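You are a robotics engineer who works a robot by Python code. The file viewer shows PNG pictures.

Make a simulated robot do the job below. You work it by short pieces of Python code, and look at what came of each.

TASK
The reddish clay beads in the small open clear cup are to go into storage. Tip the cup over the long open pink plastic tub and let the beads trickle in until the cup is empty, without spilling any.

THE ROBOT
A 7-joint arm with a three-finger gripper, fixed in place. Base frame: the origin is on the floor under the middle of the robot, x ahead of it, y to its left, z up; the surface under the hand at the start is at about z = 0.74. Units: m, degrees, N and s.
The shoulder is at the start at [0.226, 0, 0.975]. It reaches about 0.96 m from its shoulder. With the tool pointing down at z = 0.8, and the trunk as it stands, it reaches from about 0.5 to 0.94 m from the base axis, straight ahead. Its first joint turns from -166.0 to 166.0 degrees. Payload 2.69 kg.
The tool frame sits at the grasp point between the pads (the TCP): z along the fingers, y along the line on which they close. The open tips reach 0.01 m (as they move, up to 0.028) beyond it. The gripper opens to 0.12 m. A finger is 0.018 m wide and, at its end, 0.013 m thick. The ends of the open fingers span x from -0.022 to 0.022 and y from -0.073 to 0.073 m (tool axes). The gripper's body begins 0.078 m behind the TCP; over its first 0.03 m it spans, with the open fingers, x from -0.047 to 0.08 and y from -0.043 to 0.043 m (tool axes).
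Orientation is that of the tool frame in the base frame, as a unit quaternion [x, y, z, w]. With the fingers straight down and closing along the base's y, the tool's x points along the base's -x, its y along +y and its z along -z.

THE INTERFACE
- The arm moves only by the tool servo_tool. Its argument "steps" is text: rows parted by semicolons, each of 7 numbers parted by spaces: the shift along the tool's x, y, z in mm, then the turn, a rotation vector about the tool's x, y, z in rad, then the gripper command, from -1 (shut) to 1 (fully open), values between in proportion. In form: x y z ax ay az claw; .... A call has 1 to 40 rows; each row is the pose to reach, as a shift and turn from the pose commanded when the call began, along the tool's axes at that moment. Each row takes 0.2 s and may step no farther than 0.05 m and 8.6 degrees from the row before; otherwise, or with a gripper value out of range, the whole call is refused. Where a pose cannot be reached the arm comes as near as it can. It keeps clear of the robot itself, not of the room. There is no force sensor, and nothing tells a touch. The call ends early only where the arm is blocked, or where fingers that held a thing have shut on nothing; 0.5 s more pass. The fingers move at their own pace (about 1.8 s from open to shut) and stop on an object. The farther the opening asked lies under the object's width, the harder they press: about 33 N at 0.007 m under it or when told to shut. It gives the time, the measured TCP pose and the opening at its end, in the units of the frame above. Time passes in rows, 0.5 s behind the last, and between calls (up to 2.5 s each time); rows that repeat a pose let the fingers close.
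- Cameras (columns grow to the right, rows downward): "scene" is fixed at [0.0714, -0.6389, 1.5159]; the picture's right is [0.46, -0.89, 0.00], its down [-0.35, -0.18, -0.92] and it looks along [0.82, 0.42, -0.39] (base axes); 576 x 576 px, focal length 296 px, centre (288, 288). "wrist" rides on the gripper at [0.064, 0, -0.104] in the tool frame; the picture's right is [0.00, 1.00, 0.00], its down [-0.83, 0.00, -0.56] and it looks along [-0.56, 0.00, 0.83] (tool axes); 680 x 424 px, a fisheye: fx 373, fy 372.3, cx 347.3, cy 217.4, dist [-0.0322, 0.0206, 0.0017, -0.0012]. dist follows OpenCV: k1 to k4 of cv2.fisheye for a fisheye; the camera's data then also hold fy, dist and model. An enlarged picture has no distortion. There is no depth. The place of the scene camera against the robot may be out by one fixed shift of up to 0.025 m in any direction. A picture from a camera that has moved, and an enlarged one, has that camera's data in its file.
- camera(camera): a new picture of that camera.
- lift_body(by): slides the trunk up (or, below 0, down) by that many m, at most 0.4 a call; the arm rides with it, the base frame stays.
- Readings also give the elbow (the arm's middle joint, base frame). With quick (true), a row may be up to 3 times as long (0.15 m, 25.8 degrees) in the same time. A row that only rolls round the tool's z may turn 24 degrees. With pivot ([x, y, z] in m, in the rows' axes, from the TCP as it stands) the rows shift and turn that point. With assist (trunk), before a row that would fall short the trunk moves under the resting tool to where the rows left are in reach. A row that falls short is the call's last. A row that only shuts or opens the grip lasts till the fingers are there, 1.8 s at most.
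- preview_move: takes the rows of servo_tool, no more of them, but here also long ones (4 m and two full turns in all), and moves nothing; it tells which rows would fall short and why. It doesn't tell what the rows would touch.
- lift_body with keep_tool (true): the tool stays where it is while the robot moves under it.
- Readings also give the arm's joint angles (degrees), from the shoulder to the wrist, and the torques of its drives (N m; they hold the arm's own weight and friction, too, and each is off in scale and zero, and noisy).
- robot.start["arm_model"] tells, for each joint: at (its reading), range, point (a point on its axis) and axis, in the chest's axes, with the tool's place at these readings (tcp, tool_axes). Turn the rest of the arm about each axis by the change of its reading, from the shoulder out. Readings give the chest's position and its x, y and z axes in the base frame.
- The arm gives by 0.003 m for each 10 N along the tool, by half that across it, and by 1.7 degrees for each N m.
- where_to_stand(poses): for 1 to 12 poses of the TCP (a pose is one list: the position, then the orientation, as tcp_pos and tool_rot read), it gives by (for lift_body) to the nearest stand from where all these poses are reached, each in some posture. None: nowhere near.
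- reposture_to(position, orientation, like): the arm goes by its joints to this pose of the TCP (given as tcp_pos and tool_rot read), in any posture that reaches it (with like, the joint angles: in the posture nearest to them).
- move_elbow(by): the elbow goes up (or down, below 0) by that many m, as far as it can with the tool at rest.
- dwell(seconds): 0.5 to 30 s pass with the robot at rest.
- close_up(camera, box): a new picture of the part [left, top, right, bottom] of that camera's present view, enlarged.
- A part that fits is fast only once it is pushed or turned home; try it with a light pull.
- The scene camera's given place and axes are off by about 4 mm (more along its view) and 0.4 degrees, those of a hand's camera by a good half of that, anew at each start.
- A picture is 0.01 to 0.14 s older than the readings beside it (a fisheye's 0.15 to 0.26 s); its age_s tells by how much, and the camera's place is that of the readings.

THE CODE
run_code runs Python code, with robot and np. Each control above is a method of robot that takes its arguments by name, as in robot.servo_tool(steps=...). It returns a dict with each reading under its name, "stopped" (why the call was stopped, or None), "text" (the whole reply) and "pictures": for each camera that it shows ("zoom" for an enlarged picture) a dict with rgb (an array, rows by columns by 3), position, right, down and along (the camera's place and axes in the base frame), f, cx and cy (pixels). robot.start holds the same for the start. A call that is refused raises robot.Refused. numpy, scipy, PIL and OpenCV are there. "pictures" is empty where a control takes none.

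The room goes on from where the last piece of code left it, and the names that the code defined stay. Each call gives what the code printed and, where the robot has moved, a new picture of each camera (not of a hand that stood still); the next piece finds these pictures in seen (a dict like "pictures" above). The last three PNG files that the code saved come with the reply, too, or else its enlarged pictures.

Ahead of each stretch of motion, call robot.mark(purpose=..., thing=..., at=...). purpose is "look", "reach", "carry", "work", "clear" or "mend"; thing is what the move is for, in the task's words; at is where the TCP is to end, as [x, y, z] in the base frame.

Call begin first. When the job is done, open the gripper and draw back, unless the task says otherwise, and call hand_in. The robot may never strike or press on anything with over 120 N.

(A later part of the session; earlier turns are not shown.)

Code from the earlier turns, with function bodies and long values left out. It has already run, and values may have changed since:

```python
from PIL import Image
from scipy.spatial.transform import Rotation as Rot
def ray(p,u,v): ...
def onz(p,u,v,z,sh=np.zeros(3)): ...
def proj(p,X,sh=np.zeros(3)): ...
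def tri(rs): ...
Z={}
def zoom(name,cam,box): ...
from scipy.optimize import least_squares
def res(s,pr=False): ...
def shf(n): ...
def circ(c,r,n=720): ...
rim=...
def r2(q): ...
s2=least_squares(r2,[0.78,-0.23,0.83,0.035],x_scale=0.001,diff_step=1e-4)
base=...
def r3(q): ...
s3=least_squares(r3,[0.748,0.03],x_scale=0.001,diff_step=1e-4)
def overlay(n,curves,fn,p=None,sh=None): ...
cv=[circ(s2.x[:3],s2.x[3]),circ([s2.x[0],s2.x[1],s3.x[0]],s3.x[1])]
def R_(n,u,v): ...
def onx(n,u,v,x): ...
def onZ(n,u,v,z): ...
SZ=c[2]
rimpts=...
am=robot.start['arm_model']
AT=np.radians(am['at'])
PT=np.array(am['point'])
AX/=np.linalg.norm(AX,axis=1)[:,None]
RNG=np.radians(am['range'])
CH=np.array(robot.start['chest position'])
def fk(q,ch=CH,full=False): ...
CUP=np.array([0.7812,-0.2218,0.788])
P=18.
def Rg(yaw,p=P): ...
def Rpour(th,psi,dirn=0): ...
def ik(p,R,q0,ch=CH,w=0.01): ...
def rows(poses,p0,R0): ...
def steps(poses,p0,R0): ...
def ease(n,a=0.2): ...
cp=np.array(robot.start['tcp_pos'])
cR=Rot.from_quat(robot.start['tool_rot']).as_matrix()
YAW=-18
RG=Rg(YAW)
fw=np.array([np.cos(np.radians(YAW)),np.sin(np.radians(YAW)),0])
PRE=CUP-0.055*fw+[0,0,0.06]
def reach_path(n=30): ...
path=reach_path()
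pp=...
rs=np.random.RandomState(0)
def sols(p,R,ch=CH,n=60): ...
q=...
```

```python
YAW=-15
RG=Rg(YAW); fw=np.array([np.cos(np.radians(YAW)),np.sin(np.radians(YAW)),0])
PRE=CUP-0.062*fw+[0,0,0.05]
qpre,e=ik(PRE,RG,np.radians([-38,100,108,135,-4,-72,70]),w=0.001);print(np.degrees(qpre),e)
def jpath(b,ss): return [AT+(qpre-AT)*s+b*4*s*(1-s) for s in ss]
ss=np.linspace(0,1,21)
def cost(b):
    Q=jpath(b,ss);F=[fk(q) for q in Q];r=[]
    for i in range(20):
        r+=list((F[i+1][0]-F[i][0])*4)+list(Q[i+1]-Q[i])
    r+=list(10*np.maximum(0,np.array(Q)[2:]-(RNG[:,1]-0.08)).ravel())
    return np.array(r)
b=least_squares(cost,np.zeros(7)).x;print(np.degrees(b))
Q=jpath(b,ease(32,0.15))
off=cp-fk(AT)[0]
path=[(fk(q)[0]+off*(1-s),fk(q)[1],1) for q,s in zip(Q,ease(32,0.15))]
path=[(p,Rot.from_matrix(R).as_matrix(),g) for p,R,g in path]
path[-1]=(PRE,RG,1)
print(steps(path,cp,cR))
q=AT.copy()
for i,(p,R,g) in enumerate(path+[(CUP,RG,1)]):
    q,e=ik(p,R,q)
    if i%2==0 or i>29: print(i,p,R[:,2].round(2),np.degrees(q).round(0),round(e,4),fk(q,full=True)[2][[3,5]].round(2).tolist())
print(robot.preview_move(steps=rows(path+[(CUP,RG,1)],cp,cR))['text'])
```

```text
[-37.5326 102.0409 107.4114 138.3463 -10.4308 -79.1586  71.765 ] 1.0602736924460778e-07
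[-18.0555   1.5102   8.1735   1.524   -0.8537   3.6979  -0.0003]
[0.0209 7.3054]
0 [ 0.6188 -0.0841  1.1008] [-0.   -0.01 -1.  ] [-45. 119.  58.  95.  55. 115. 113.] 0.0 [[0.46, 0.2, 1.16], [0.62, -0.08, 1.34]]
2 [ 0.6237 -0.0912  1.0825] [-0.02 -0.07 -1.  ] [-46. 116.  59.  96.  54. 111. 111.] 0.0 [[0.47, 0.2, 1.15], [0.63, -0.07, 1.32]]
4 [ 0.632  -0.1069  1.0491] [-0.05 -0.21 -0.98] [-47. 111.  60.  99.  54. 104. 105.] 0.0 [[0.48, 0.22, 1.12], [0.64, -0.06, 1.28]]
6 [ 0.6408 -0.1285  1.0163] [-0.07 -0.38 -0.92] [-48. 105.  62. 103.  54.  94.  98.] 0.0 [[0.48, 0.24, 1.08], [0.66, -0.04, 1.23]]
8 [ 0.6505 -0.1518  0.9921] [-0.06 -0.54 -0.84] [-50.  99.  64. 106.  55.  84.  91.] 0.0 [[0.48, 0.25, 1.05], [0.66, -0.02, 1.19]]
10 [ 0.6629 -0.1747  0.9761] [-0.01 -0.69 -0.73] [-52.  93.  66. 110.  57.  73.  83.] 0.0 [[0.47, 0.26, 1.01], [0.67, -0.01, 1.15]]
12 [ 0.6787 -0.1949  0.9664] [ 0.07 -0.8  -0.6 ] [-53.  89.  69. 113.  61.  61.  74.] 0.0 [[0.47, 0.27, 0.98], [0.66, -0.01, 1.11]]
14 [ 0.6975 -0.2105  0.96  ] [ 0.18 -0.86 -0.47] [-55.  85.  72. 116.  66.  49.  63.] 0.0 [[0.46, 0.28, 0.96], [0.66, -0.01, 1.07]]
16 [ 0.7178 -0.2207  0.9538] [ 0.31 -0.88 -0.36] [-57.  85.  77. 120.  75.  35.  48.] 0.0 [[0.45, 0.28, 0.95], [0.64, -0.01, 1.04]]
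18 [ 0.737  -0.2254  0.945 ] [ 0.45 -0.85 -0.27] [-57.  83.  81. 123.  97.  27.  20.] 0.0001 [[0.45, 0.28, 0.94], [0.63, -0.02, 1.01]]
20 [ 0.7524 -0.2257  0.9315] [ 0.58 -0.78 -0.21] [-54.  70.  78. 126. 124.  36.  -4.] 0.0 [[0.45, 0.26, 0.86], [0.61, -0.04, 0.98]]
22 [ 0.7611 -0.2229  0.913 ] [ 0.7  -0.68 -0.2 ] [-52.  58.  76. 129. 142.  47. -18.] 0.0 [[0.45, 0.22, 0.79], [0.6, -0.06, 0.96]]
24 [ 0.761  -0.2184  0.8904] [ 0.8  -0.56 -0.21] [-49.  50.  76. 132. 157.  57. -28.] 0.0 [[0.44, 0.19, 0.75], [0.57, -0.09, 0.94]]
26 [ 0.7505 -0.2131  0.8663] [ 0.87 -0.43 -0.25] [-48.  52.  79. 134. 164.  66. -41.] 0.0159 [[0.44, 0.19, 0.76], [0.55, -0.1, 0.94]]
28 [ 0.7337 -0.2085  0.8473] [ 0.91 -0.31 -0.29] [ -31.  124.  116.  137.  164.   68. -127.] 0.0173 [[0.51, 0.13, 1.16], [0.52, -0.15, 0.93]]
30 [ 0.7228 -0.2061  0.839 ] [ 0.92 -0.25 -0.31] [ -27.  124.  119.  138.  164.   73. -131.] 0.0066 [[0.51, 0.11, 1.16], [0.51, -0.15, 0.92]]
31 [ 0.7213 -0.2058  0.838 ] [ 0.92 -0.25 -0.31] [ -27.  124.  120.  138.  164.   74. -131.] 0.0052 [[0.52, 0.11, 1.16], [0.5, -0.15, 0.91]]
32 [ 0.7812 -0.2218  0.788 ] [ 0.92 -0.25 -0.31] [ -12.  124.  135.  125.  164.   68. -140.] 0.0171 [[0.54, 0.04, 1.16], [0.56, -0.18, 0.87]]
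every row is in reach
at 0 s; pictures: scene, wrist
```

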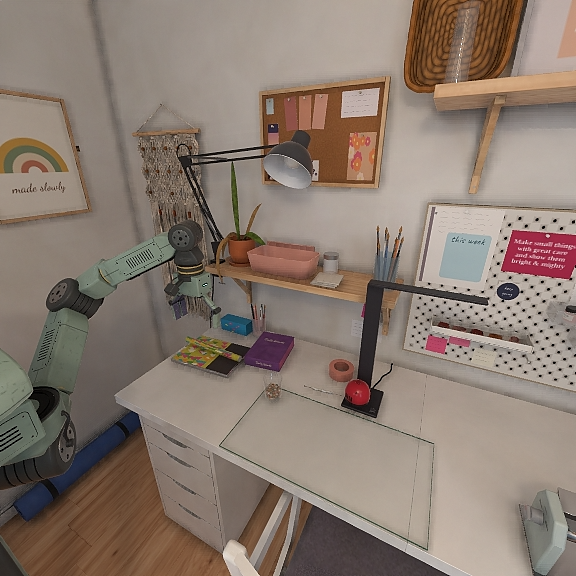

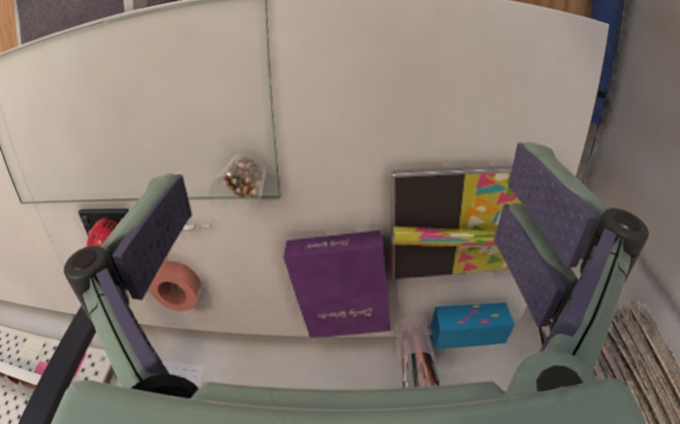

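```python
PRE=CUP-0.07*fw+[0,0,0.07]
qpre,e=ik(PRE,RG,np.radians([-38,104,106,138,-10,-79,70]),w=0.001);print(PRE,np.degrees(qpre),e)
u=(PRE-cp)/np.linalg.norm(PRE-cp)
for s in np.linspace(0,1,11):
    q=AT+(qpre-AT)*s;p,R,pts=fk(q,full=True);print(round(s,1),p,R[:,2].round(2),round(np.linalg.norm(np.cross(p-cp,u)),3),pts[[3,5]].round(2).tolist())
q,e=ik(CUP,RG,qpre);print(np.degrees(q).round(0))
CH2=CH+[0,0,0.055]
seq=[(CUP+[0,0,0.055],RG)]+[(np.array([0.781+0.07*s,-0.222+0.03*s,0.843+0.40*s]),RG) for s in np.linspace(0.1,1,10)]+[(np.array([0.851+0.21*s,-0.192+0.025*s,1.243+0.007*s]),Rpour(35*s,-15+7*s)) for s in np.linspace(0.1,1,10)]+[(np.array([1.064,-0.165,1.25]),Rpour(t,-8+20*(t-35)/90)) for t in range(40,126,5)]
for i,(p,R) in enumerate(seq):
    q,e=ik(p,R,q,CH2)
    if i%2==0: print(p,R[:,2].round(2),np.degrees(q).round(0),round(e,4),fk(q,CH2,True)[2][[3,5]].round(2).tolist())
```

```text
[ 0.7136 -0.2037  0.858 ] [-38.4404 105.2132 104.7595 140.2999 -13.9974 -79.266   71.1808] 5.486251662060833e-08
0.0 [ 0.6192 -0.0836  1.1019] [-0. -0. -1.] 0.001 [[0.46, 0.19, 1.17], [0.62, -0.08, 1.34]]
0.1 [ 0.6156 -0.1649  1.0668] [-0.05 -0.27 -0.96] 0.062 [[0.47, 0.2, 1.16], [0.63, -0.1, 1.29]]
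0.2 [ 0.6037 -0.2397  1.0484] [-0.11 -0.52 -0.85] 0.128 [[0.48, 0.2, 1.15], [0.63, -0.12, 1.25]]
0.3 [ 0.5938 -0.3022  1.0444] [-0.14 -0.73 -0.67] 0.185 [[0.49, 0.2, 1.14], [0.63, -0.13, 1.2]]
0.4 [ 0.5947 -0.3485  1.0483] [-0.12 -0.88 -0.46] 0.227 [[0.49, 0.19, 1.13], [0.62, -0.14, 1.16]]
0.5 [ 0.6107 -0.3761  1.0503] [-0.   -0.97 -0.26] 0.248 [[0.5, 0.19, 1.12], [0.61, -0.15, 1.11]]
0.6 [ 0.6401 -0.3832  1.041 ] [ 0.19 -0.98 -0.12] 0.245 [[0.5, 0.19, 1.1], [0.6, -0.15, 1.07]]
0.7 [ 0.6755 -0.3688  1.014 ] [ 0.42 -0.91 -0.06] 0.217 [[0.51, 0.19, 1.09], [0.58, -0.16, 1.03]]
0.8 [ 0.706  -0.3326  0.9692] [ 0.65 -0.75 -0.1 ] 0.165 [[0.51, 0.19, 1.08], [0.55, -0.15, 0.99]]
0.9 [ 0.721  -0.2762  0.9131] [ 0.83 -0.53 -0.19] 0.09 [[0.52, 0.19, 1.07], [0.53, -0.15, 0.96]]
1.0 [ 0.7136 -0.2037  0.858 ] [ 0.92 -0.25 -0.31] 0.0 [[0.52, 0.19, 1.06], [0.5, -0.15, 0.93]]
[-33.  98. 113. 125.  -5. -72.  70.]
[ 0.7812 -0.2218  0.843 ] [ 0.92 -0.25 -0.31] [-33.  98. 113. 125.  -5. -72.  70.] 0.0 [[0.55, 0.17, 1.06], [0.56, -0.16, 0.92]]
[ 0.795 -0.216  0.923] [ 0.92 -0.25 -0.31] [-36. 106. 104. 126. -17. -68.  74.] 0.0 [[0.53, 0.18, 1.12], [0.58, -0.16, 1.0]]
[ 0.809 -0.21   1.003] [ 0.92 -0.25 -0.31] [-40. 114.  95. 124. -29. -62.  80.] 0.0 [[0.5, 0.19, 1.17], [0.59, -0.15, 1.08]]
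[ 0.823 -0.204  1.083] [ 0.92 -0.25 -0.31] [-43. 120.  87. 119. -42. -57.  87.] 0.0 [[0.48, 0.19, 1.21], [0.61, -0.15, 1.16]]
[ 0.837 -0.198  1.163] [ 0.92 -0.25 -0.31] [-45. 124.  80. 111. -55. -54.  99.] 0.0 [[0.46, 0.18, 1.24], [0.62, -0.14, 1.24]]
[ 0.851 -0.192  1.243] [ 0.92 -0.25 -0.31] [-43. 124.  72. 100. -65. -57. 114.] 0.0 [[0.46, 0.18, 1.24], [0.63, -0.13, 1.32]]
[ 0.893  -0.187   1.2444] [ 0.92 -0.26 -0.28] [-39. 121.  75.  94. -62. -53. 111.] 0.0 [[0.48, 0.17, 1.22], [0.68, -0.13, 1.31]]
[ 0.935  -0.182   1.2458] [ 0.93 -0.27 -0.25] [-35. 117.  76.  86. -60. -50. 109.] 0.0 [[0.5, 0.16, 1.2], [0.72, -0.12, 1.3]]
[ 0.977  -0.177   1.2472] [ 0.93 -0.28 -0.22] [-31. 114.  77.  77. -59. -46. 108.] 0.0 [[0.52, 0.14, 1.18], [0.76, -0.11, 1.3]]
[ 1.019  -0.172   1.2486] [ 0.94 -0.28 -0.2 ] [-26. 111.  77.  67. -60. -42. 108.] 0.0 [[0.54, 0.11, 1.17], [0.8, -0.11, 1.3]]
[ 1.061 -0.167  1.25 ] [ 0.94 -0.29 -0.18] [-19. 109.  77.  54. -63. -38. 111.] 0.0 [[0.56, 0.08, 1.15], [0.84, -0.1, 1.29]]
[ 1.064 -0.165  1.25 ] [ 0.95 -0.29 -0.15] [-19. 107.  75.  54. -59. -37. 101.] 0.0 [[0.56, 0.08, 1.15], [0.84, -0.1, 1.29]]
[ 1.064 -0.165  1.25 ] [ 0.95 -0.29 -0.13] [-20. 106.  73.  55. -56. -37.  90.] 0.0 [[0.56, 0.08, 1.14], [0.84, -0.1, 1.28]]
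[ 1.064 -0.165  1.25 ] [ 0.95 -0.29 -0.11] [-19. 104.  70.  56. -52. -38.  79.] 0.0 [[0.56, 0.08, 1.13], [0.84, -0.1, 1.28]]
[ 1.064 -0.165  1.25 ] [ 0.95 -0.29 -0.09] [-19. 102.  67.  57. -50. -38.  70.] 0.0 [[0.57, 0.08, 1.12], [0.84, -0.1, 1.27]]
[ 1.064 -0.165  1.25 ] [ 0.95 -0.3  -0.08] [-19. 100.  64.  57. -48. -38.  61.] 0.0 [[0.57, 0.08, 1.11], [0.84, -0.09, 1.27]]
[ 1.064 -0.165  1.25 ] [ 0.95 -0.32 -0.06] [-19.  98.  61.  58. -46. -38.  53.] 0.0 [[0.57, 0.08, 1.1], [0.84, -0.09, 1.26]]
[ 1.064 -0.165  1.25 ] [ 0.94 -0.33 -0.04] [-18.  96.  58.  58. -44. -37.  46.] 0.0 [[0.57, 0.08, 1.08], [0.84, -0.09, 1.26]]
[ 1.064 -0.165  1.25 ] [ 0.94 -0.35 -0.02] [-17.  93.  54.  59. -43. -37.  38.] 0.0 [[0.58, 0.08, 1.07], [0.84, -0.08, 1.25]]
[ 1.064 -0.165  1.25 ] [ 0.93 -0.37  0.02] [-17.  91.  51.  60. -42. -36.  32.] 0.0 [[0.58, 0.08, 1.06], [0.85, -0.08, 1.25]]
at 0 s; pictures: none, as the robot has not moved
```

```python
def L(a): return [float(v) for v in a]
PRE=CUP-0.075*fw+[0,0,0.09]
qpre,e=ik(PRE,RG,np.radians([-40,103,101,140,-16,-79,75]),w=0.001);print(PRE,np.degrees(qpre))
robot.mark(purpose='reach',thing='small open clear cup',at=L(CUP))
r=robot.reposture_to(position=L(PRE),orientation=L(Rot.from_matrix(RG).as_quat()),like=L(np.degrees(qpre)))
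print(r['text'])
```

```text
[ 0.7088 -0.2024  0.878 ] [-40.3556 103.8527  99.9539 141.5334 -16.9958 -80.0751  75.2409]
time_s: 5.0
tcp_pos: [0.7085, -0.2021, 0.8768]
tool_rot: [0.801, -0.106, 0.584, 0.079]
width: 0.1198
joint angles: [-40.7, 102.4, 99.6, 141.5, -16.3, -80.3, 76.5]
joint torques: [0.57, 13.64, -9.24, -0.37, 1.59, -0.39, -0.02]
elbow: [0.5183, 0.2008, 1.0422]
trunk travel left (down, up): [-0.552, 0.061]
chest position: [0.1265, 0.0003, 0.9747]
chest axes: [[1.0, 0.0, 0.0], [0.0, 1.0, 0.0], [0.0, 0.0, 1.0]]
at 5 s; pictures: scene, wrist
```

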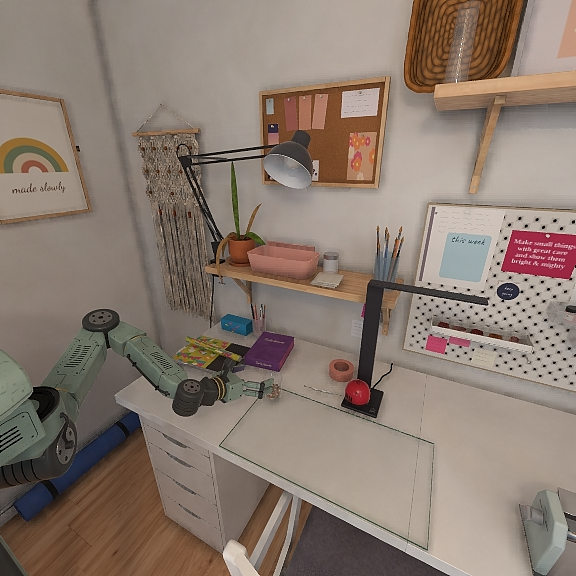

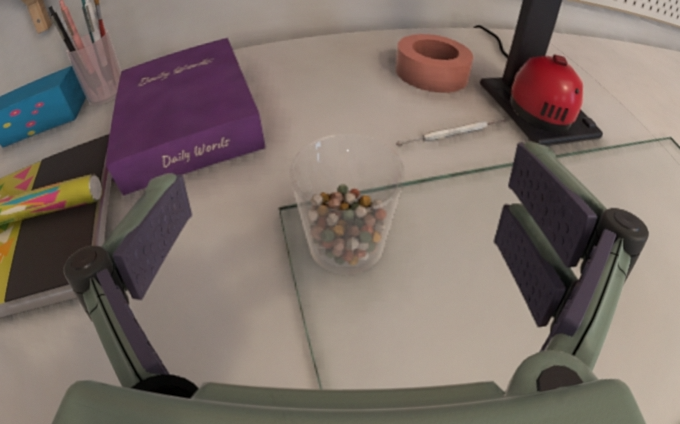

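```python
zoom('w_cup2','wrist',[260,115,435,290]);overlay('w_cup2',cv,'a.png')
Image.fromarray(zoom('s_hand','scene',[160,320,310,470])['rgb']).save('b.png')
Image.fromarray(Z['w_cup2']['rgb']).save('c.png')
```

```text
at 5 s; pictures: a.png, b.png, c.png
```

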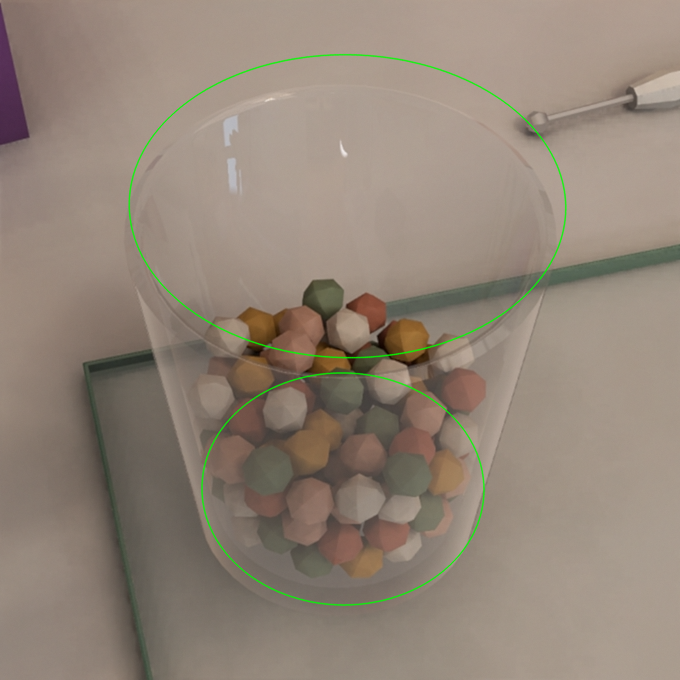

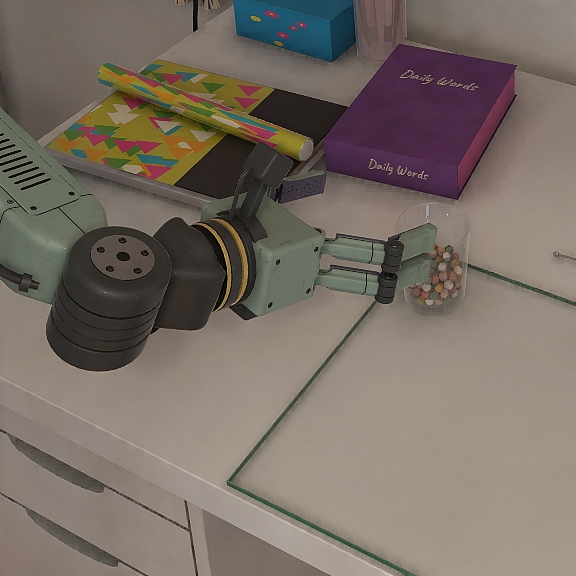

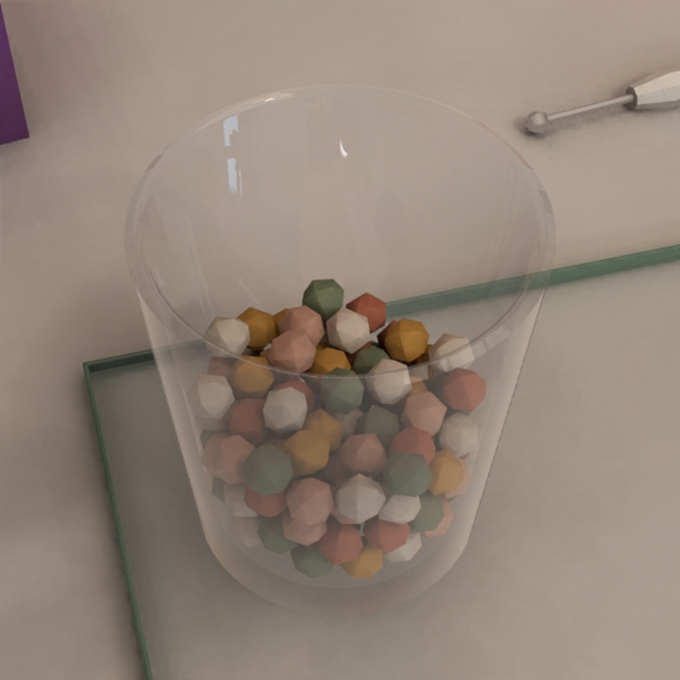

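```python
rim['w_cup2']=[(125,235),(340,85),(556,235),(340,390),(200,122),(480,122),(160,312),(520,313)]
base['w_cup2']=[(212,548),(340,615),(468,545),(260,594),(420,593)]
s2=least_squares(r2,s2.x,x_scale=0.001,diff_step=1e-4);print(s2.x,s2.fun.round(0))
s3=least_squares(r3,s3.x,x_scale=0.001,diff_step=1e-4);print(s3.x,s3.fun.round(0))
print('glass corner',tri([R_('w_cup',591,470),R_('w_cup2',83,364)]))
print('ball',tri([R_('w_cup',123,638),R_('w_cup2',537,122)]))
print('green bead',tri([R_('w_cup',345,453),R_('w_cup2',323,297)]),tri([R_('s_cup',304,286),R_('w_cup2',323,297)]))
print({a:b for a,b in Z['w_cup2'].items() if a!='rgb'})
```

```text
[ 0.7834 -0.222   0.8183  0.0331] [ 5.  7.  2. 12.  8.  3.  6. 11.  6.  3.  8.  2. 10.  2. 16.  4. 10.  2.
 12.  7. 10.  6.  1.]
[0.7452 0.0281] [1. 4. 5. 3. 5. 2. 8. 2. 4. 5. 3. 7. 1. 6. 4.]
glass corner (array([ 0.8296, -0.1786,  0.7431]), [np.float64(0.001464435440766694), np.float64(0.0014644354407667118)])
ball (array([ 0.885 , -0.3034,  0.7364]), [np.float64(0.0019682012548627556), np.float64(0.001968201254862781)])
green bead (array([ 0.807 , -0.2259,  0.7745]), [np.float64(0.0015659294144379757), np.float64(0.0015659294144378865)]) (array([ 0.8037, -0.2236,  0.78  ]), [np.float64(0.0020478900672593024), np.float64(0.0020478900672592196)])
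{'position': array([ 0.6337, -0.1799,  0.968 ]), 'right': array([-0.2593, -0.9658,  0.007 ]), 'down': array([-0.7588,  0.1993, -0.62  ]), 'along': array([ 0.5974, -0.1661, -0.7845]), 'f': 1379.9, 'cx': 338.9, 'cy': 400.0, 'age_s': 0.226}
at 5 s; pictures: none, as the robot has not moved
```

```python
CUP=np.array([0.7818,-0.2218,0.786])
cp=PRE.copy();cR=RG.copy()
def go(poses,**k):
    global cp,cR,last
    last=robot.servo_tool(steps=rows(poses,cp,cR),**k)
    cp,cR=np.array(poses[-1][0]),poses[-1][1]
    print(last['text'])
    print('err',np.array(last['tcp_pos'])-cp,np.degrees((Rot.from_quat(last['tool_rot'])*Rot.from_matrix(cR).inv()).as_rotvec()))
    return last
mid=CUP-0.05*fw+[0,0,0.02]
path=[((1-s)**2*PRE+2*s*(1-s)*mid+s*s*CUP,RG,1-0.45*s) for s in ease(10,0.3)]
G=-0.13
path+=[(CUP,RG,0.35),(CUP,RG,G)]
print(steps(path,cp,cR),robot.preview_move(steps=rows(path,cp,cR))['text'])
go(path)
zoom('w_cup3','wrist',[170,40,530,400]);zoom('s_hand2','scene',[215,330,315,430]);
```

```text
[0.0188 0.    ] every row is in reach
time_s: 8.6
tcp_pos: [0.7816, -0.223, 0.7869]
tool_rot: [0.803, -0.104, 0.582, 0.075]
width: 0.0618
joint angles: [-33.7, 94.2, 111.7, 125.1, -4.2, -72.5, 74.0]
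joint torques: [-0.03, 15.24, -9.4, 0.83, 1.4, -0.48, -0.02]
elbow: [0.5433, 0.1717, 0.9904]
joints allow a turn about the tool's z of: [130.0, -340.0]
trunk travel left (down, up): [-0.552, 0.061]
chest position: [0.1265, 0.0003, 0.9753]
chest axes: [[1.0, 0.0, 0.0], [0.0, 1.0, 0.0], [0.0, 0.0, 1.0]]
err [-0.0002 -0.0012  0.0009] [0.0686 0.1232 0.2661]
at 9 s; pictures: scene, wrist, 034_zoom.png, 035_zoom.png
```

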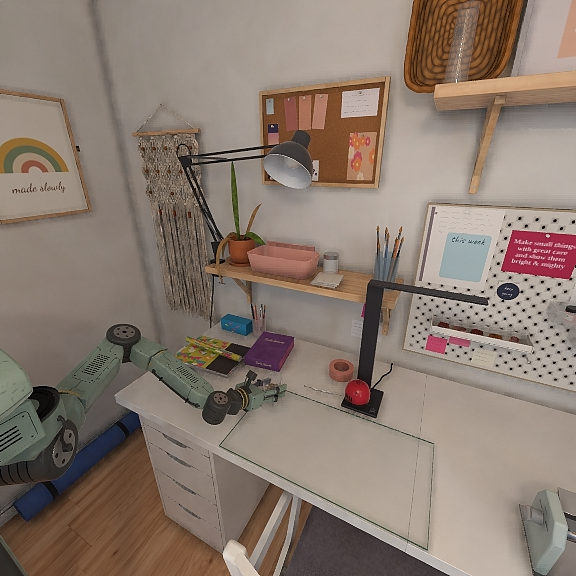

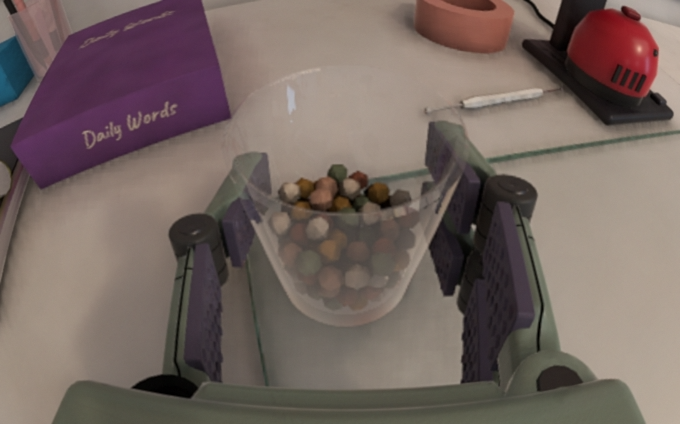

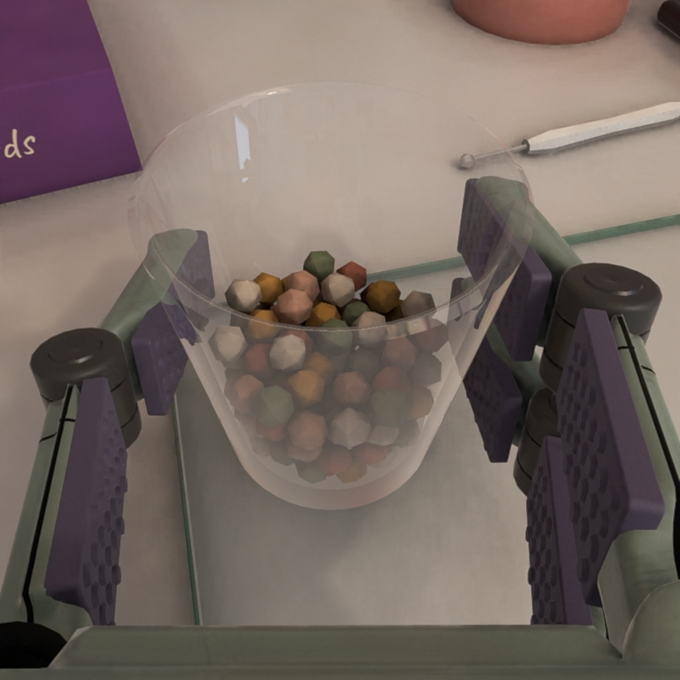

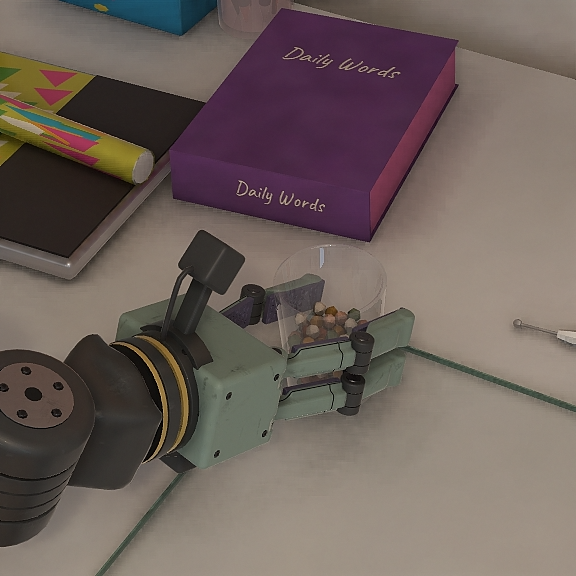

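```python
FRONT=np.array([0.895,-0.175,1.25])
robot.mark(purpose='carry',thing='small open clear cup with the clay beads',at=L(FRONT))
r=robot.lift_body(by=0.055);print(r['text'])
dz=r['chest position'][2]-CH[2]
assert abs(r['width']-0.0618)<0.004 and abs(dz-0.055)<0.004
cp=cp+[0,0,0.055]
p0=cp.copy();c1=p0+[0,0.0,0.2];c2=np.array([0.80,-0.195,1.24])
path=[((1-s)**3*p0+3*s*(1-s)**2*c1+3*s*s*(1-s)*c2+s**3*FRONT,RG,G) for s in ease(22,0.3)]
pv=robot.preview_move(steps=rows(path,cp,cR))['text'];print(steps(path,cp,cR),pv)
if 'every row' in pv: go(path)
```

```text
time_s: 9.9
tcp_pos: [0.7841, -0.2211, 0.8411]
tool_rot: [0.803, -0.105, 0.582, 0.076]
width: 0.0618
joint angles: [-33.6, 94.7, 111.6, 125.2, -4.6, -72.5, 73.7]
joint torques: [-0.11, 15.54, -10.08, 0.69, 1.73, -0.51, -0.01]
elbow: [0.5447, 0.1749, 1.043]
trunk travel left (down, up): [-0.607, 0.006]
chest position: [0.1261, 0.0001, 1.0267]
chest axes: [[1.0, 0.0, -0.0006], [0.0, 1.0, 0.0], [0.0006, 0.0, 1.0]]
[0.0367 0.    ] every row is in reach
time_s: 14.6
tcp_pos: [0.8962, -0.1751, 1.2495]
tool_rot: [0.801, -0.106, 0.584, 0.077]
width: 0.0618
joint angles: [-34.3, 108.1, 62.6, 91.9, -56.4, -66.4, 129.2]
joint torques: [-0.63, 17.59, -9.94, -1.51, 1.31, 1.3, 0.0]
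elbow: [0.5243, 0.1649, 1.1548]
joints allow a turn about the tool's z of: [50.0, -360.0]
trunk travel left (down, up): [-0.607, 0.006]
chest position: [0.126, 0.001, 1.0295]
chest axes: [[1.0, 0.0, -0.0002], [0.0, 1.0, 0.0], [0.0002, 0.0, 1.0]]
err [ 0.0012 -0.0001 -0.0005] [-0.0234 -0.1876 -0.0579]
at 15 s; pictures: scene, wrist
```

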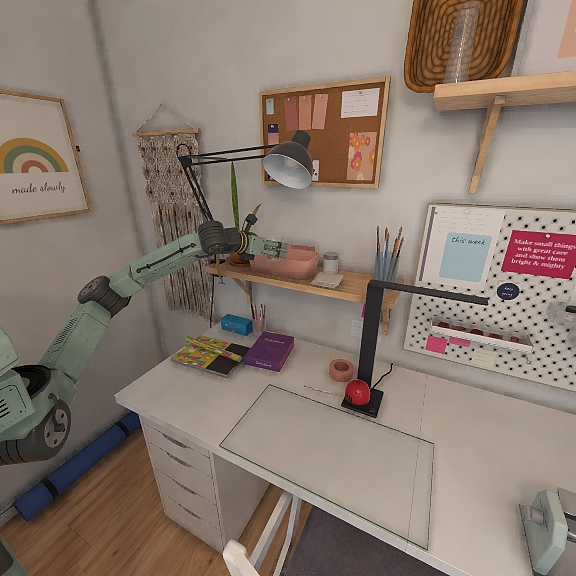

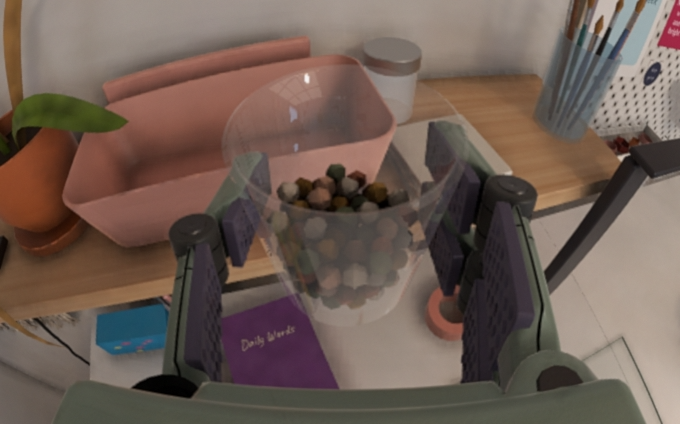

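```python
zoom('w_tub','wrist',[50,0,430,300]);Image.fromarray(Z['w_tub']['rgb']).save('a.png')
cs=[np.array([onZ('s_tub',u,v,z) for u,v in rimpts+rimpts[:1]]) for z in (1.177,)]
overlay('w_tub',cs,'b.png')
Image.fromarray(zoom('s_h3','scene',[190,200,330,340])['rgb']).save('c.png')
```

```text
at 15 s; pictures: a.png, b.png, c.png
```

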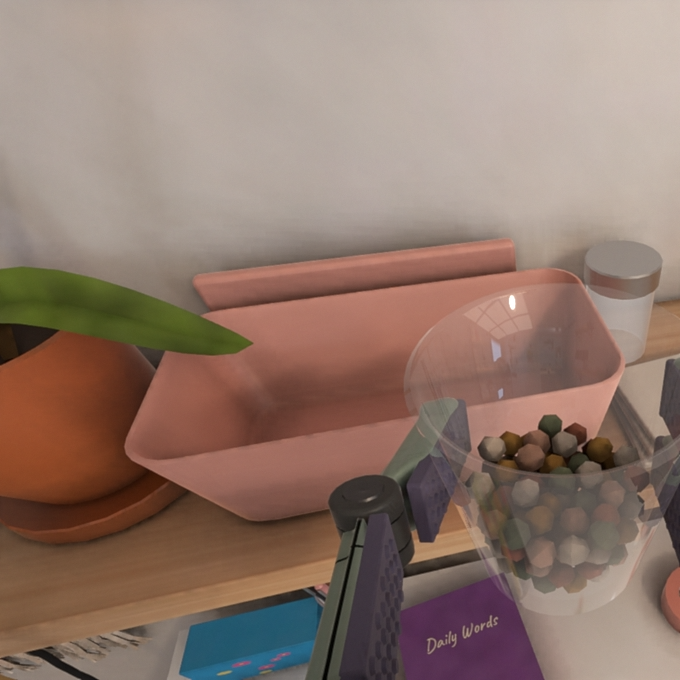

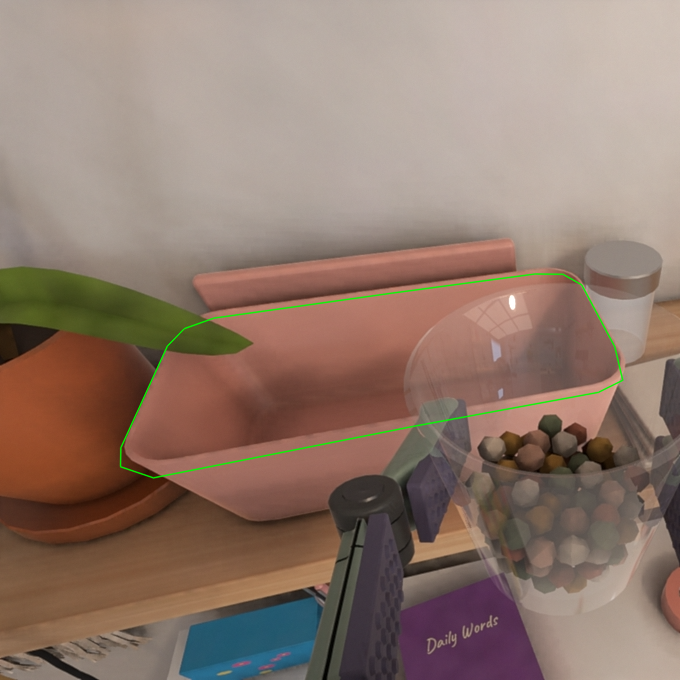

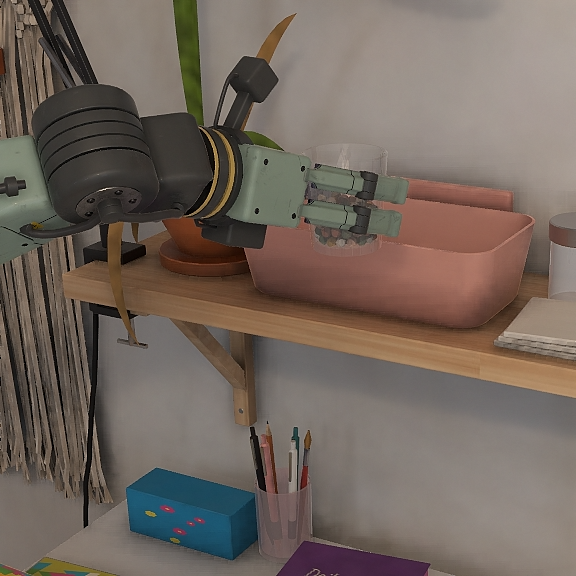

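```python
print('leaf',tri([R_('s_tub',186,180),R_('w_tub',253,344)]))
print('hook R',tri([R_('s_tub',478,190),R_('w_tub',514,241)]),'hook L',tri([R_('s_tub',194,156),R_('w_tub',194,277)]))
print('jar top',tri([R_('s_shelf',499,221),R_('w_tub',623,259)]))
print(np.array([onZ('w_tub',u,v,1.175) for u,v in ((126,445),(150,459),(300,436),(590,385),(624,362),(580,278),(550,269),(350,291),(215,311),(160,365))]))
# cup in tool frame
CUP_c=np.array([0.7816,-0.2225,0.7865])
rp=[(130,215),(330,81),(534,205),(335,335),(180,125),(480,120),(190,293),(480,292)]
def r4(q):
    Pj=proj(Z['w_cup3'],circ(q,0.033,4000));return [np.min(np.linalg.norm(Pj-p,axis=1)) for p in rp]
s4=least_squares(r4,[0.782,-0.222,0.82],x_scale=0.001,diff_step=1e-4);print('rim rel TCP',s4.x-CUP_c,s4.fun.round(0))
HT=0.035;HB=0.041
def box(x0,x1,y0,y1,z0,z1,n=7):
    return np.array([[x,y,z] for x in np.linspace(x0,x1,n) for y in np.linspace(y0,y1,n) for z in np.linspace(z0,z1,n)])
parts={'cup':np.vstack([circ([0,0,h],0.028+0.005*(h+HB)/(HB+HT),36) for h in np.linspace(-HB,HT,6)])@RG,
'thumb':np.vstack([box(-.009,.009,-.046,-.03,-.02,.027),box(-.012,.012,-.056,-.03,-.08,-.005)]),
'fing':np.vstack([box(-.022,.022,.03,.046,-.02,.027),box(-.025,.025,.03,.056,-.08,-.005)]),
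'body':np.vstack([box(-.03,.03,-.045,.045,-.13,-.075),box(-.05,.05,-.025,.025,-.14,-.09),box(-.04,.04,-.04,.04,-.19,-.12),box(-.055,.055,-.05,.05,-.28,-.19)]),
'cam':box(.03,.085,-.018,.018,-.135,-.095)}
rimc=np.array([onZ('s_tub',u,v,1.175) for u,v in rimpts+rimpts[:1]])
rimd=np.vstack([np.linspace(a,b,40) for a,b in zip(rimc[:-1],rimc[1:])])
leaf=tri([R_('s_tub',186,180),R_('w_tub',253,344)])[0]
obs=np.vstack([rimd,np.linspace(leaf,leaf+[0,0.08,0.04],10),circ([1.12,-0.283,1.18],0.033,30),np.linspace([1.14,0,1.195],[1.14,-0.215,1.195],30)])
from scipy.spatial import cKDTree
kd=cKDTree(obs)
def clear(p,R): return {k:round(float(kd.query(v@R.T+p)[0].min()),3) for k,v in parts.items()}
def pour_pose(th):
    psi=np.interp(th,[0,45,125],[-15,-7,14])
    R=Rpour(th,psi)
    lip=np.array([1.068,np.interp(th,[45,70,125],[-0.135,-0.130,-0.130]),np.interp(th,[45,60,75,90,105,125],[1.245,1.230,1.219,1.210,1.200,1.193])])
    return lip-Rot.from_euler('x',-th,degrees=True).apply([0,0.033,HT]),R
q=np.radians(last['joint angles'])
for th in range(45,131,10):
    p,R=pour_pose(th);q,e=ik(p,R,q,CH2);print(th,p,clear(p,R),np.degrees(q).round(0))
p45,_=pour_pose(45)
inpath=[(cp+(p45-cp)*s,Rpour(45*s*s,-15+8*s),G) for s in ease(16,0.3)]
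print([min(clear(p,R).values()) for p,R,g in inpath])
print(robot.preview_move(steps=rows(inpath+[(*pour_pose(t),G) for t in range(50,131,5)],cp,cR))['text'])
```

```text
leaf (array([ 1.0395, -0.0546,  1.2069]), [np.float64(0.0022223556441557917), np.float64(0.002222355644155856)])
hook R (array([ 1.1529, -0.2068,  1.1914]), [np.float64(0.000703849228076252), np.float64(0.0007038492280763865)]) hook L (array([1.1453, 0.0022, 1.1932]), [np.float64(0.003580991138908045), np.float64(0.0035809911389082134)])
jar top (array([ 1.1316, -0.284 ,  1.179 ]), [np.float64(0.0008147426499588653), np.float64(0.0008147426499587421)])
[[ 1.0214  0.0159  1.175 ]
 [ 1.0082  0.0018  1.175 ]
 [ 1.0061 -0.0668  1.175 ]
 [ 1.0066 -0.2204  1.175 ]
 [ 1.0214 -0.2459  1.175 ]
 [ 1.1218 -0.2481  1.175 ]
 [ 1.1401 -0.2302  1.175 ]
 [ 1.1448 -0.0876  1.175 ]
 [ 1.1409 -0.0021  1.175 ]
 [ 1.0871  0.0171  1.175 ]]
rim rel TCP [0.0025 0.0001 0.0316] [3. 2. 1. 1. 1. 0. 2. 1.]
45 [ 1.068  -0.1831  1.2436] {'cup': 0.047, 'thumb': 0.031, 'fing': 0.072, 'body': 0.028, 'cam': 0.091} [-14.  99.  59.  53. -47. -43. 108.]
55 [ 1.068  -0.1806  1.242 ] {'cup': 0.048, 'thumb': 0.022, 'fing': 0.078, 'body': 0.025, 'cam': 0.082} [-14.  97.  56.  54. -43. -43.  98.]
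65 [ 1.068  -0.1767  1.2414] {'cup': 0.047, 'thumb': 0.018, 'fing': 0.082, 'body': 0.025, 'cam': 0.072} [-14.  95.  53.  55. -40. -43.  88.]
75 [ 1.068  -0.1723  1.2418] {'cup': 0.048, 'thumb': 0.017, 'fing': 0.086, 'body': 0.028, 'cam': 0.058} [-13.  93.  50.  56. -38. -44.  80.]
85 [ 1.068  -0.1677  1.2428] {'cup': 0.051, 'thumb': 0.017, 'fing': 0.086, 'body': 0.031, 'cam': 0.047} [-13.  92.  47.  57. -37. -44.  72.]
95 [ 1.068  -0.162   1.2426] {'cup': 0.052, 'thumb': 0.016, 'fing': 0.081, 'body': 0.025, 'cam': 0.039} [-12.  90.  43.  57. -37. -44.  65.]
105 [ 1.068  -0.1553  1.2409] {'cup': 0.048, 'thumb': 0.013, 'fing': 0.075, 'body': 0.019, 'cam': 0.03} [-12.  88.  40.  58. -38. -44.  59.]
115 [ 1.068  -0.1478  1.2412] {'cup': 0.046, 'thumb': 0.014, 'fing': 0.066, 'body': 0.016, 'cam': 0.015} [-12.  86.  36.  58. -39. -43.  53.]
125 [ 1.068  -0.1397  1.2401] {'cup': 0.044, 'thumb': 0.015, 'fing': 0.052, 'body': 0.013, 'cam': 0.002} [-12.  84.  33.  59. -40. -42.  48.]
[0.085, 0.081, 0.073, 0.063, 0.051, 0.04, 0.032, 0.028, 0.024, 0.023, 0.025, 0.031, 0.035, 0.032, 0.029, 0.028]
every row is in reach
at 15 s; pictures: scene, wrist
```

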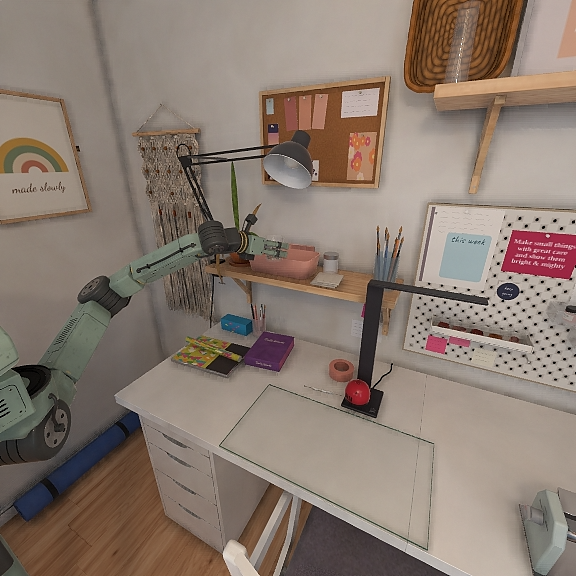

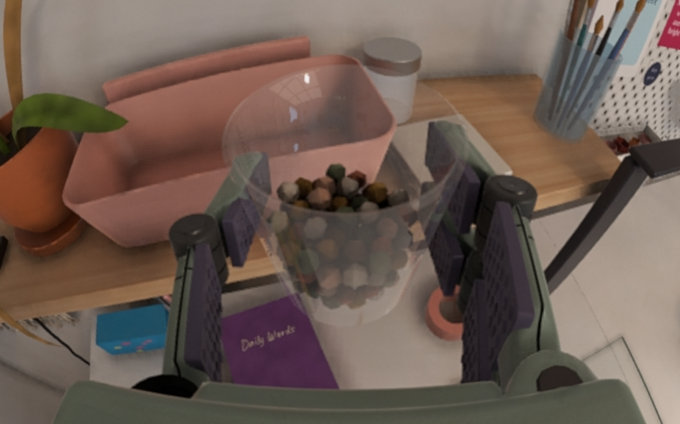

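```python
HT=0.033
def pour_pose(th):
    dirn=np.interp(th,[45,125],[0,9])
    psi=np.interp(th,[0,45,125],[-15,-7,23])
    Rd=Rot.from_euler('z',dirn,degrees=True).as_matrix()@Rot.from_euler('x',-th,degrees=True).as_matrix()
    R=Rd@Rg(psi)
    lip=np.array([1.069,-0.145,0])
    p=lip-Rd@[0,0.033,HT]; p[2]=np.interp(th,[45,100,125],[1.242,1.240,1.247])
    return p,R
q=np.radians(last['joint angles'])
for th in range(45,131,10):
    p,R=pour_pose(th);q,e=ik(p,R,q,CH2);print(th,p,R[:,2].round(2),clear(p,R),np.degrees(q).round(0))
p45,_=pour_pose(45)
inpath=[(cp+(p45-cp)*s,Rpour(45*s*s,-15+8*s),G) for s in ease(16,0.3)]
print([min(clear(p,R).values()) for p,R,g in inpath],steps(inpath,cp,cR))
print(robot.preview_move(steps=rows(inpath+[(*pour_pose(t),G) for t in range(50,131,5)],cp,cR))['text'])
```

```text
45 [ 1.069  -0.1917  1.242 ] [ 0.94 -0.3  -0.14] {'cup': 0.042, 'thumb': 0.029, 'fing': 0.069, 'body': 0.026, 'cam': 0.089} [-13.  99.  59.  52. -46. -43. 108.]
55 [ 1.0699 -0.191   1.2416] [ 0.95 -0.27 -0.13] {'cup': 0.039, 'thumb': 0.023, 'fing': 0.075, 'body': 0.026, 'cam': 0.082} [-12.  98.  57.  52. -41. -44.  95.]
65 [ 1.0707 -0.1888  1.2413] [ 0.96 -0.24 -0.14] {'cup': 0.037, 'thumb': 0.02, 'fing': 0.079, 'body': 0.028, 'cam': 0.077} [-10.  97.  55.  52. -37. -46.  84.]
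75 [ 1.0714 -0.1853  1.2409] [ 0.96 -0.22 -0.15] {'cup': 0.038, 'thumb': 0.019, 'fing': 0.08, 'body': 0.031, 'cam': 0.068} [-10.  96.  52.  52. -35. -48.  75.]
85 [ 1.0718 -0.1806  1.2405] [ 0.96 -0.22 -0.16] {'cup': 0.041, 'thumb': 0.019, 'fing': 0.079, 'body': 0.034, 'cam': 0.058} [ -9.  95.  49.  52. -34. -49.  66.]
95 [ 1.0719 -0.1749  1.2402] [ 0.96 -0.23 -0.17] {'cup': 0.048, 'thumb': 0.02, 'fing': 0.074, 'body': 0.03, 'cam': 0.051} [ -9.  94.  46.  52. -34. -50.  59.]
105 [ 1.0717 -0.1682  1.2414] [ 0.95 -0.25 -0.17] {'cup': 0.048, 'thumb': 0.02, 'fing': 0.07, 'body': 0.028, 'cam': 0.038} [ -8.  93.  42.  52. -34. -50.  52.]
115 [ 1.0712 -0.1608  1.2442] [ 0.95 -0.29 -0.15] {'cup': 0.048, 'thumb': 0.024, 'fing': 0.068, 'body': 0.029, 'cam': 0.028} [ -9.  92.  38.  52. -35. -50.  46.]
125 [ 1.0703 -0.153   1.247 ] [ 0.94 -0.32 -0.13] {'cup': 0.048, 'thumb': 0.029, 'fing': 0.065, 'body': 0.03, 'cam': 0.019} [ -9.  90.  35.  54. -37. -49.  40.]
[0.085, 0.081, 0.073, 0.063, 0.051, 0.04, 0.031, 0.027, 0.024, 0.022, 0.024, 0.03, 0.034, 0.03, 0.027, 0.026] [0.0156 6.1303]
every row is in reach
at 15 s; pictures: scene, wrist
```

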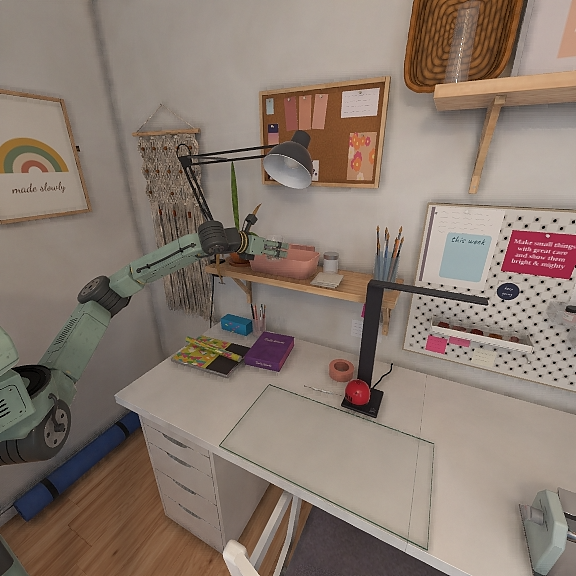

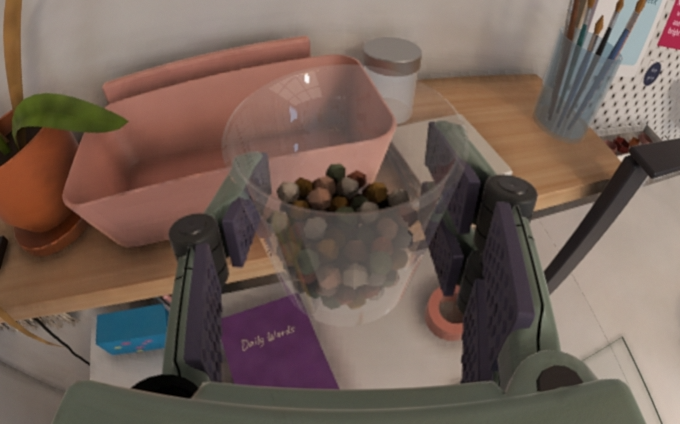

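```python
robot.mark(purpose='carry',thing='cup with the clay beads, over the pink tub',at=L(p45))
go(inpath)
Image.fromarray(zoom('s_h4','scene',[235,195,345,305])['rgb']).save('a.png')
zoom('w_h4','wrist',[100,0,520,420]);overlay('w_h4',[rimd],'b.png')
```

```text
time_s: 18.0
tcp_pos: [1.0684, -0.191, 1.2421]
tool_rot: [0.733, 0.178, 0.561, 0.341]
width: 0.0618
joint angles: [-12.8, 98.6, 58.7, 52.3, -45.8, -42.7, 108.2]
joint torques: [0.48, 25.79, -7.62, 3.28, 0.44, 1.93, 0.06]
elbow: [0.5789, 0.0511, 1.1031]
joints allow a turn about the tool's z of: [80.0, -360.0]
trunk travel left (down, up): [-0.607, 0.006]
chest position: [0.126, 0.001, 1.0298]
chest axes: [[1.0, 0.0, -0.0001], [0.0, 1.0, 0.0], [0.0001, 0.0, 1.0]]
err [-0.0006  0.0007  0.0001] [ 0.1839  0.0279 -0.0105]
at 19 s; pictures: scene, wrist, a.png, b.png
```

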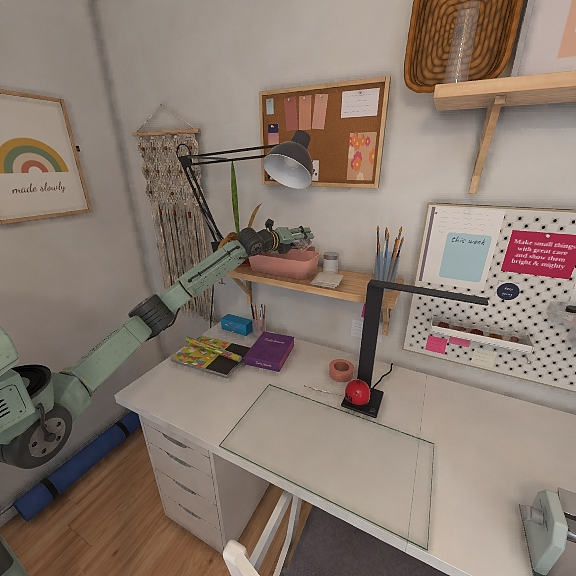

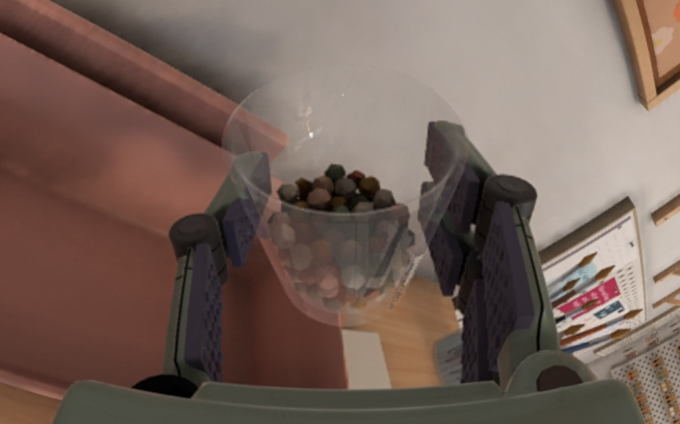

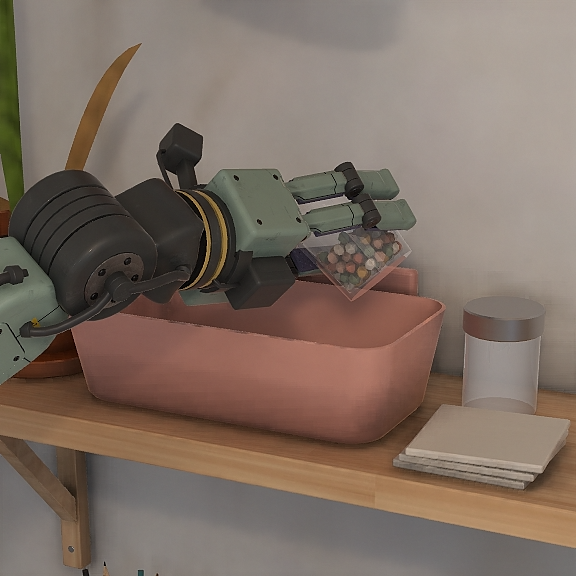

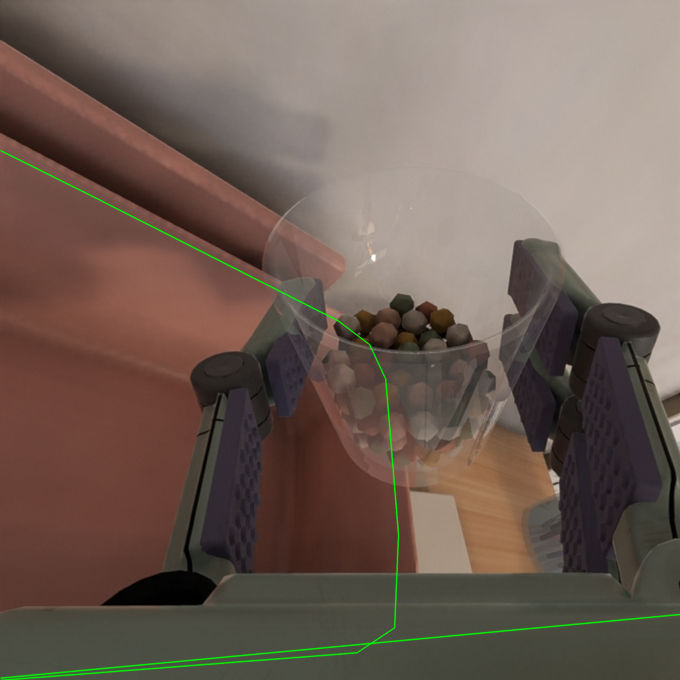

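```python
robot.mark(purpose='work',thing='pour the clay beads from the cup into the pink tub',at=L(pour_pose(120)[0]))
ths=list(np.arange(47,62,2.))+list(np.arange(62,86.1,1.0))
go([(*pour_pose(t),G) for t in ths])
def look():
    Image.fromarray(zoom('s_h','scene',[235,195,345,305])['rgb']).save('a.png')
    Image.fromarray(zoom('w_h','wrist',[60,0,480,420])['rgb']).save('b.png')
look()
```

```text
time_s: 26.2
tcp_pos: [1.0714, -0.1789, 1.24]
tool_rot: [0.6, 0.468, 0.411, 0.502]
width: 0.0618
joint angles: [-8.5, 94.4, 47.3, 51.8, -32.5, -49.9, 65.7]
joint torques: [0.5, 26.58, -6.66, 5.05, 0.55, 1.73, 0.04]
elbow: [0.5845, 0.0282, 1.0822]
joints allow a turn about the tool's z of: [130.0, -310.0]
trunk travel left (down, up): [-0.607, 0.006]
chest position: [0.126, 0.001, 1.0298]
chest axes: [[1.0, 0.0, -0.0001], [0.0, 1.0, 0.0], [0.0001, 0.0, 1.0]]
err [-0.0004  0.0012 -0.0005] [ 0.0839 -0.1164  0.2394]
at 27 s; pictures: scene, wrist, a.png, b.png
```

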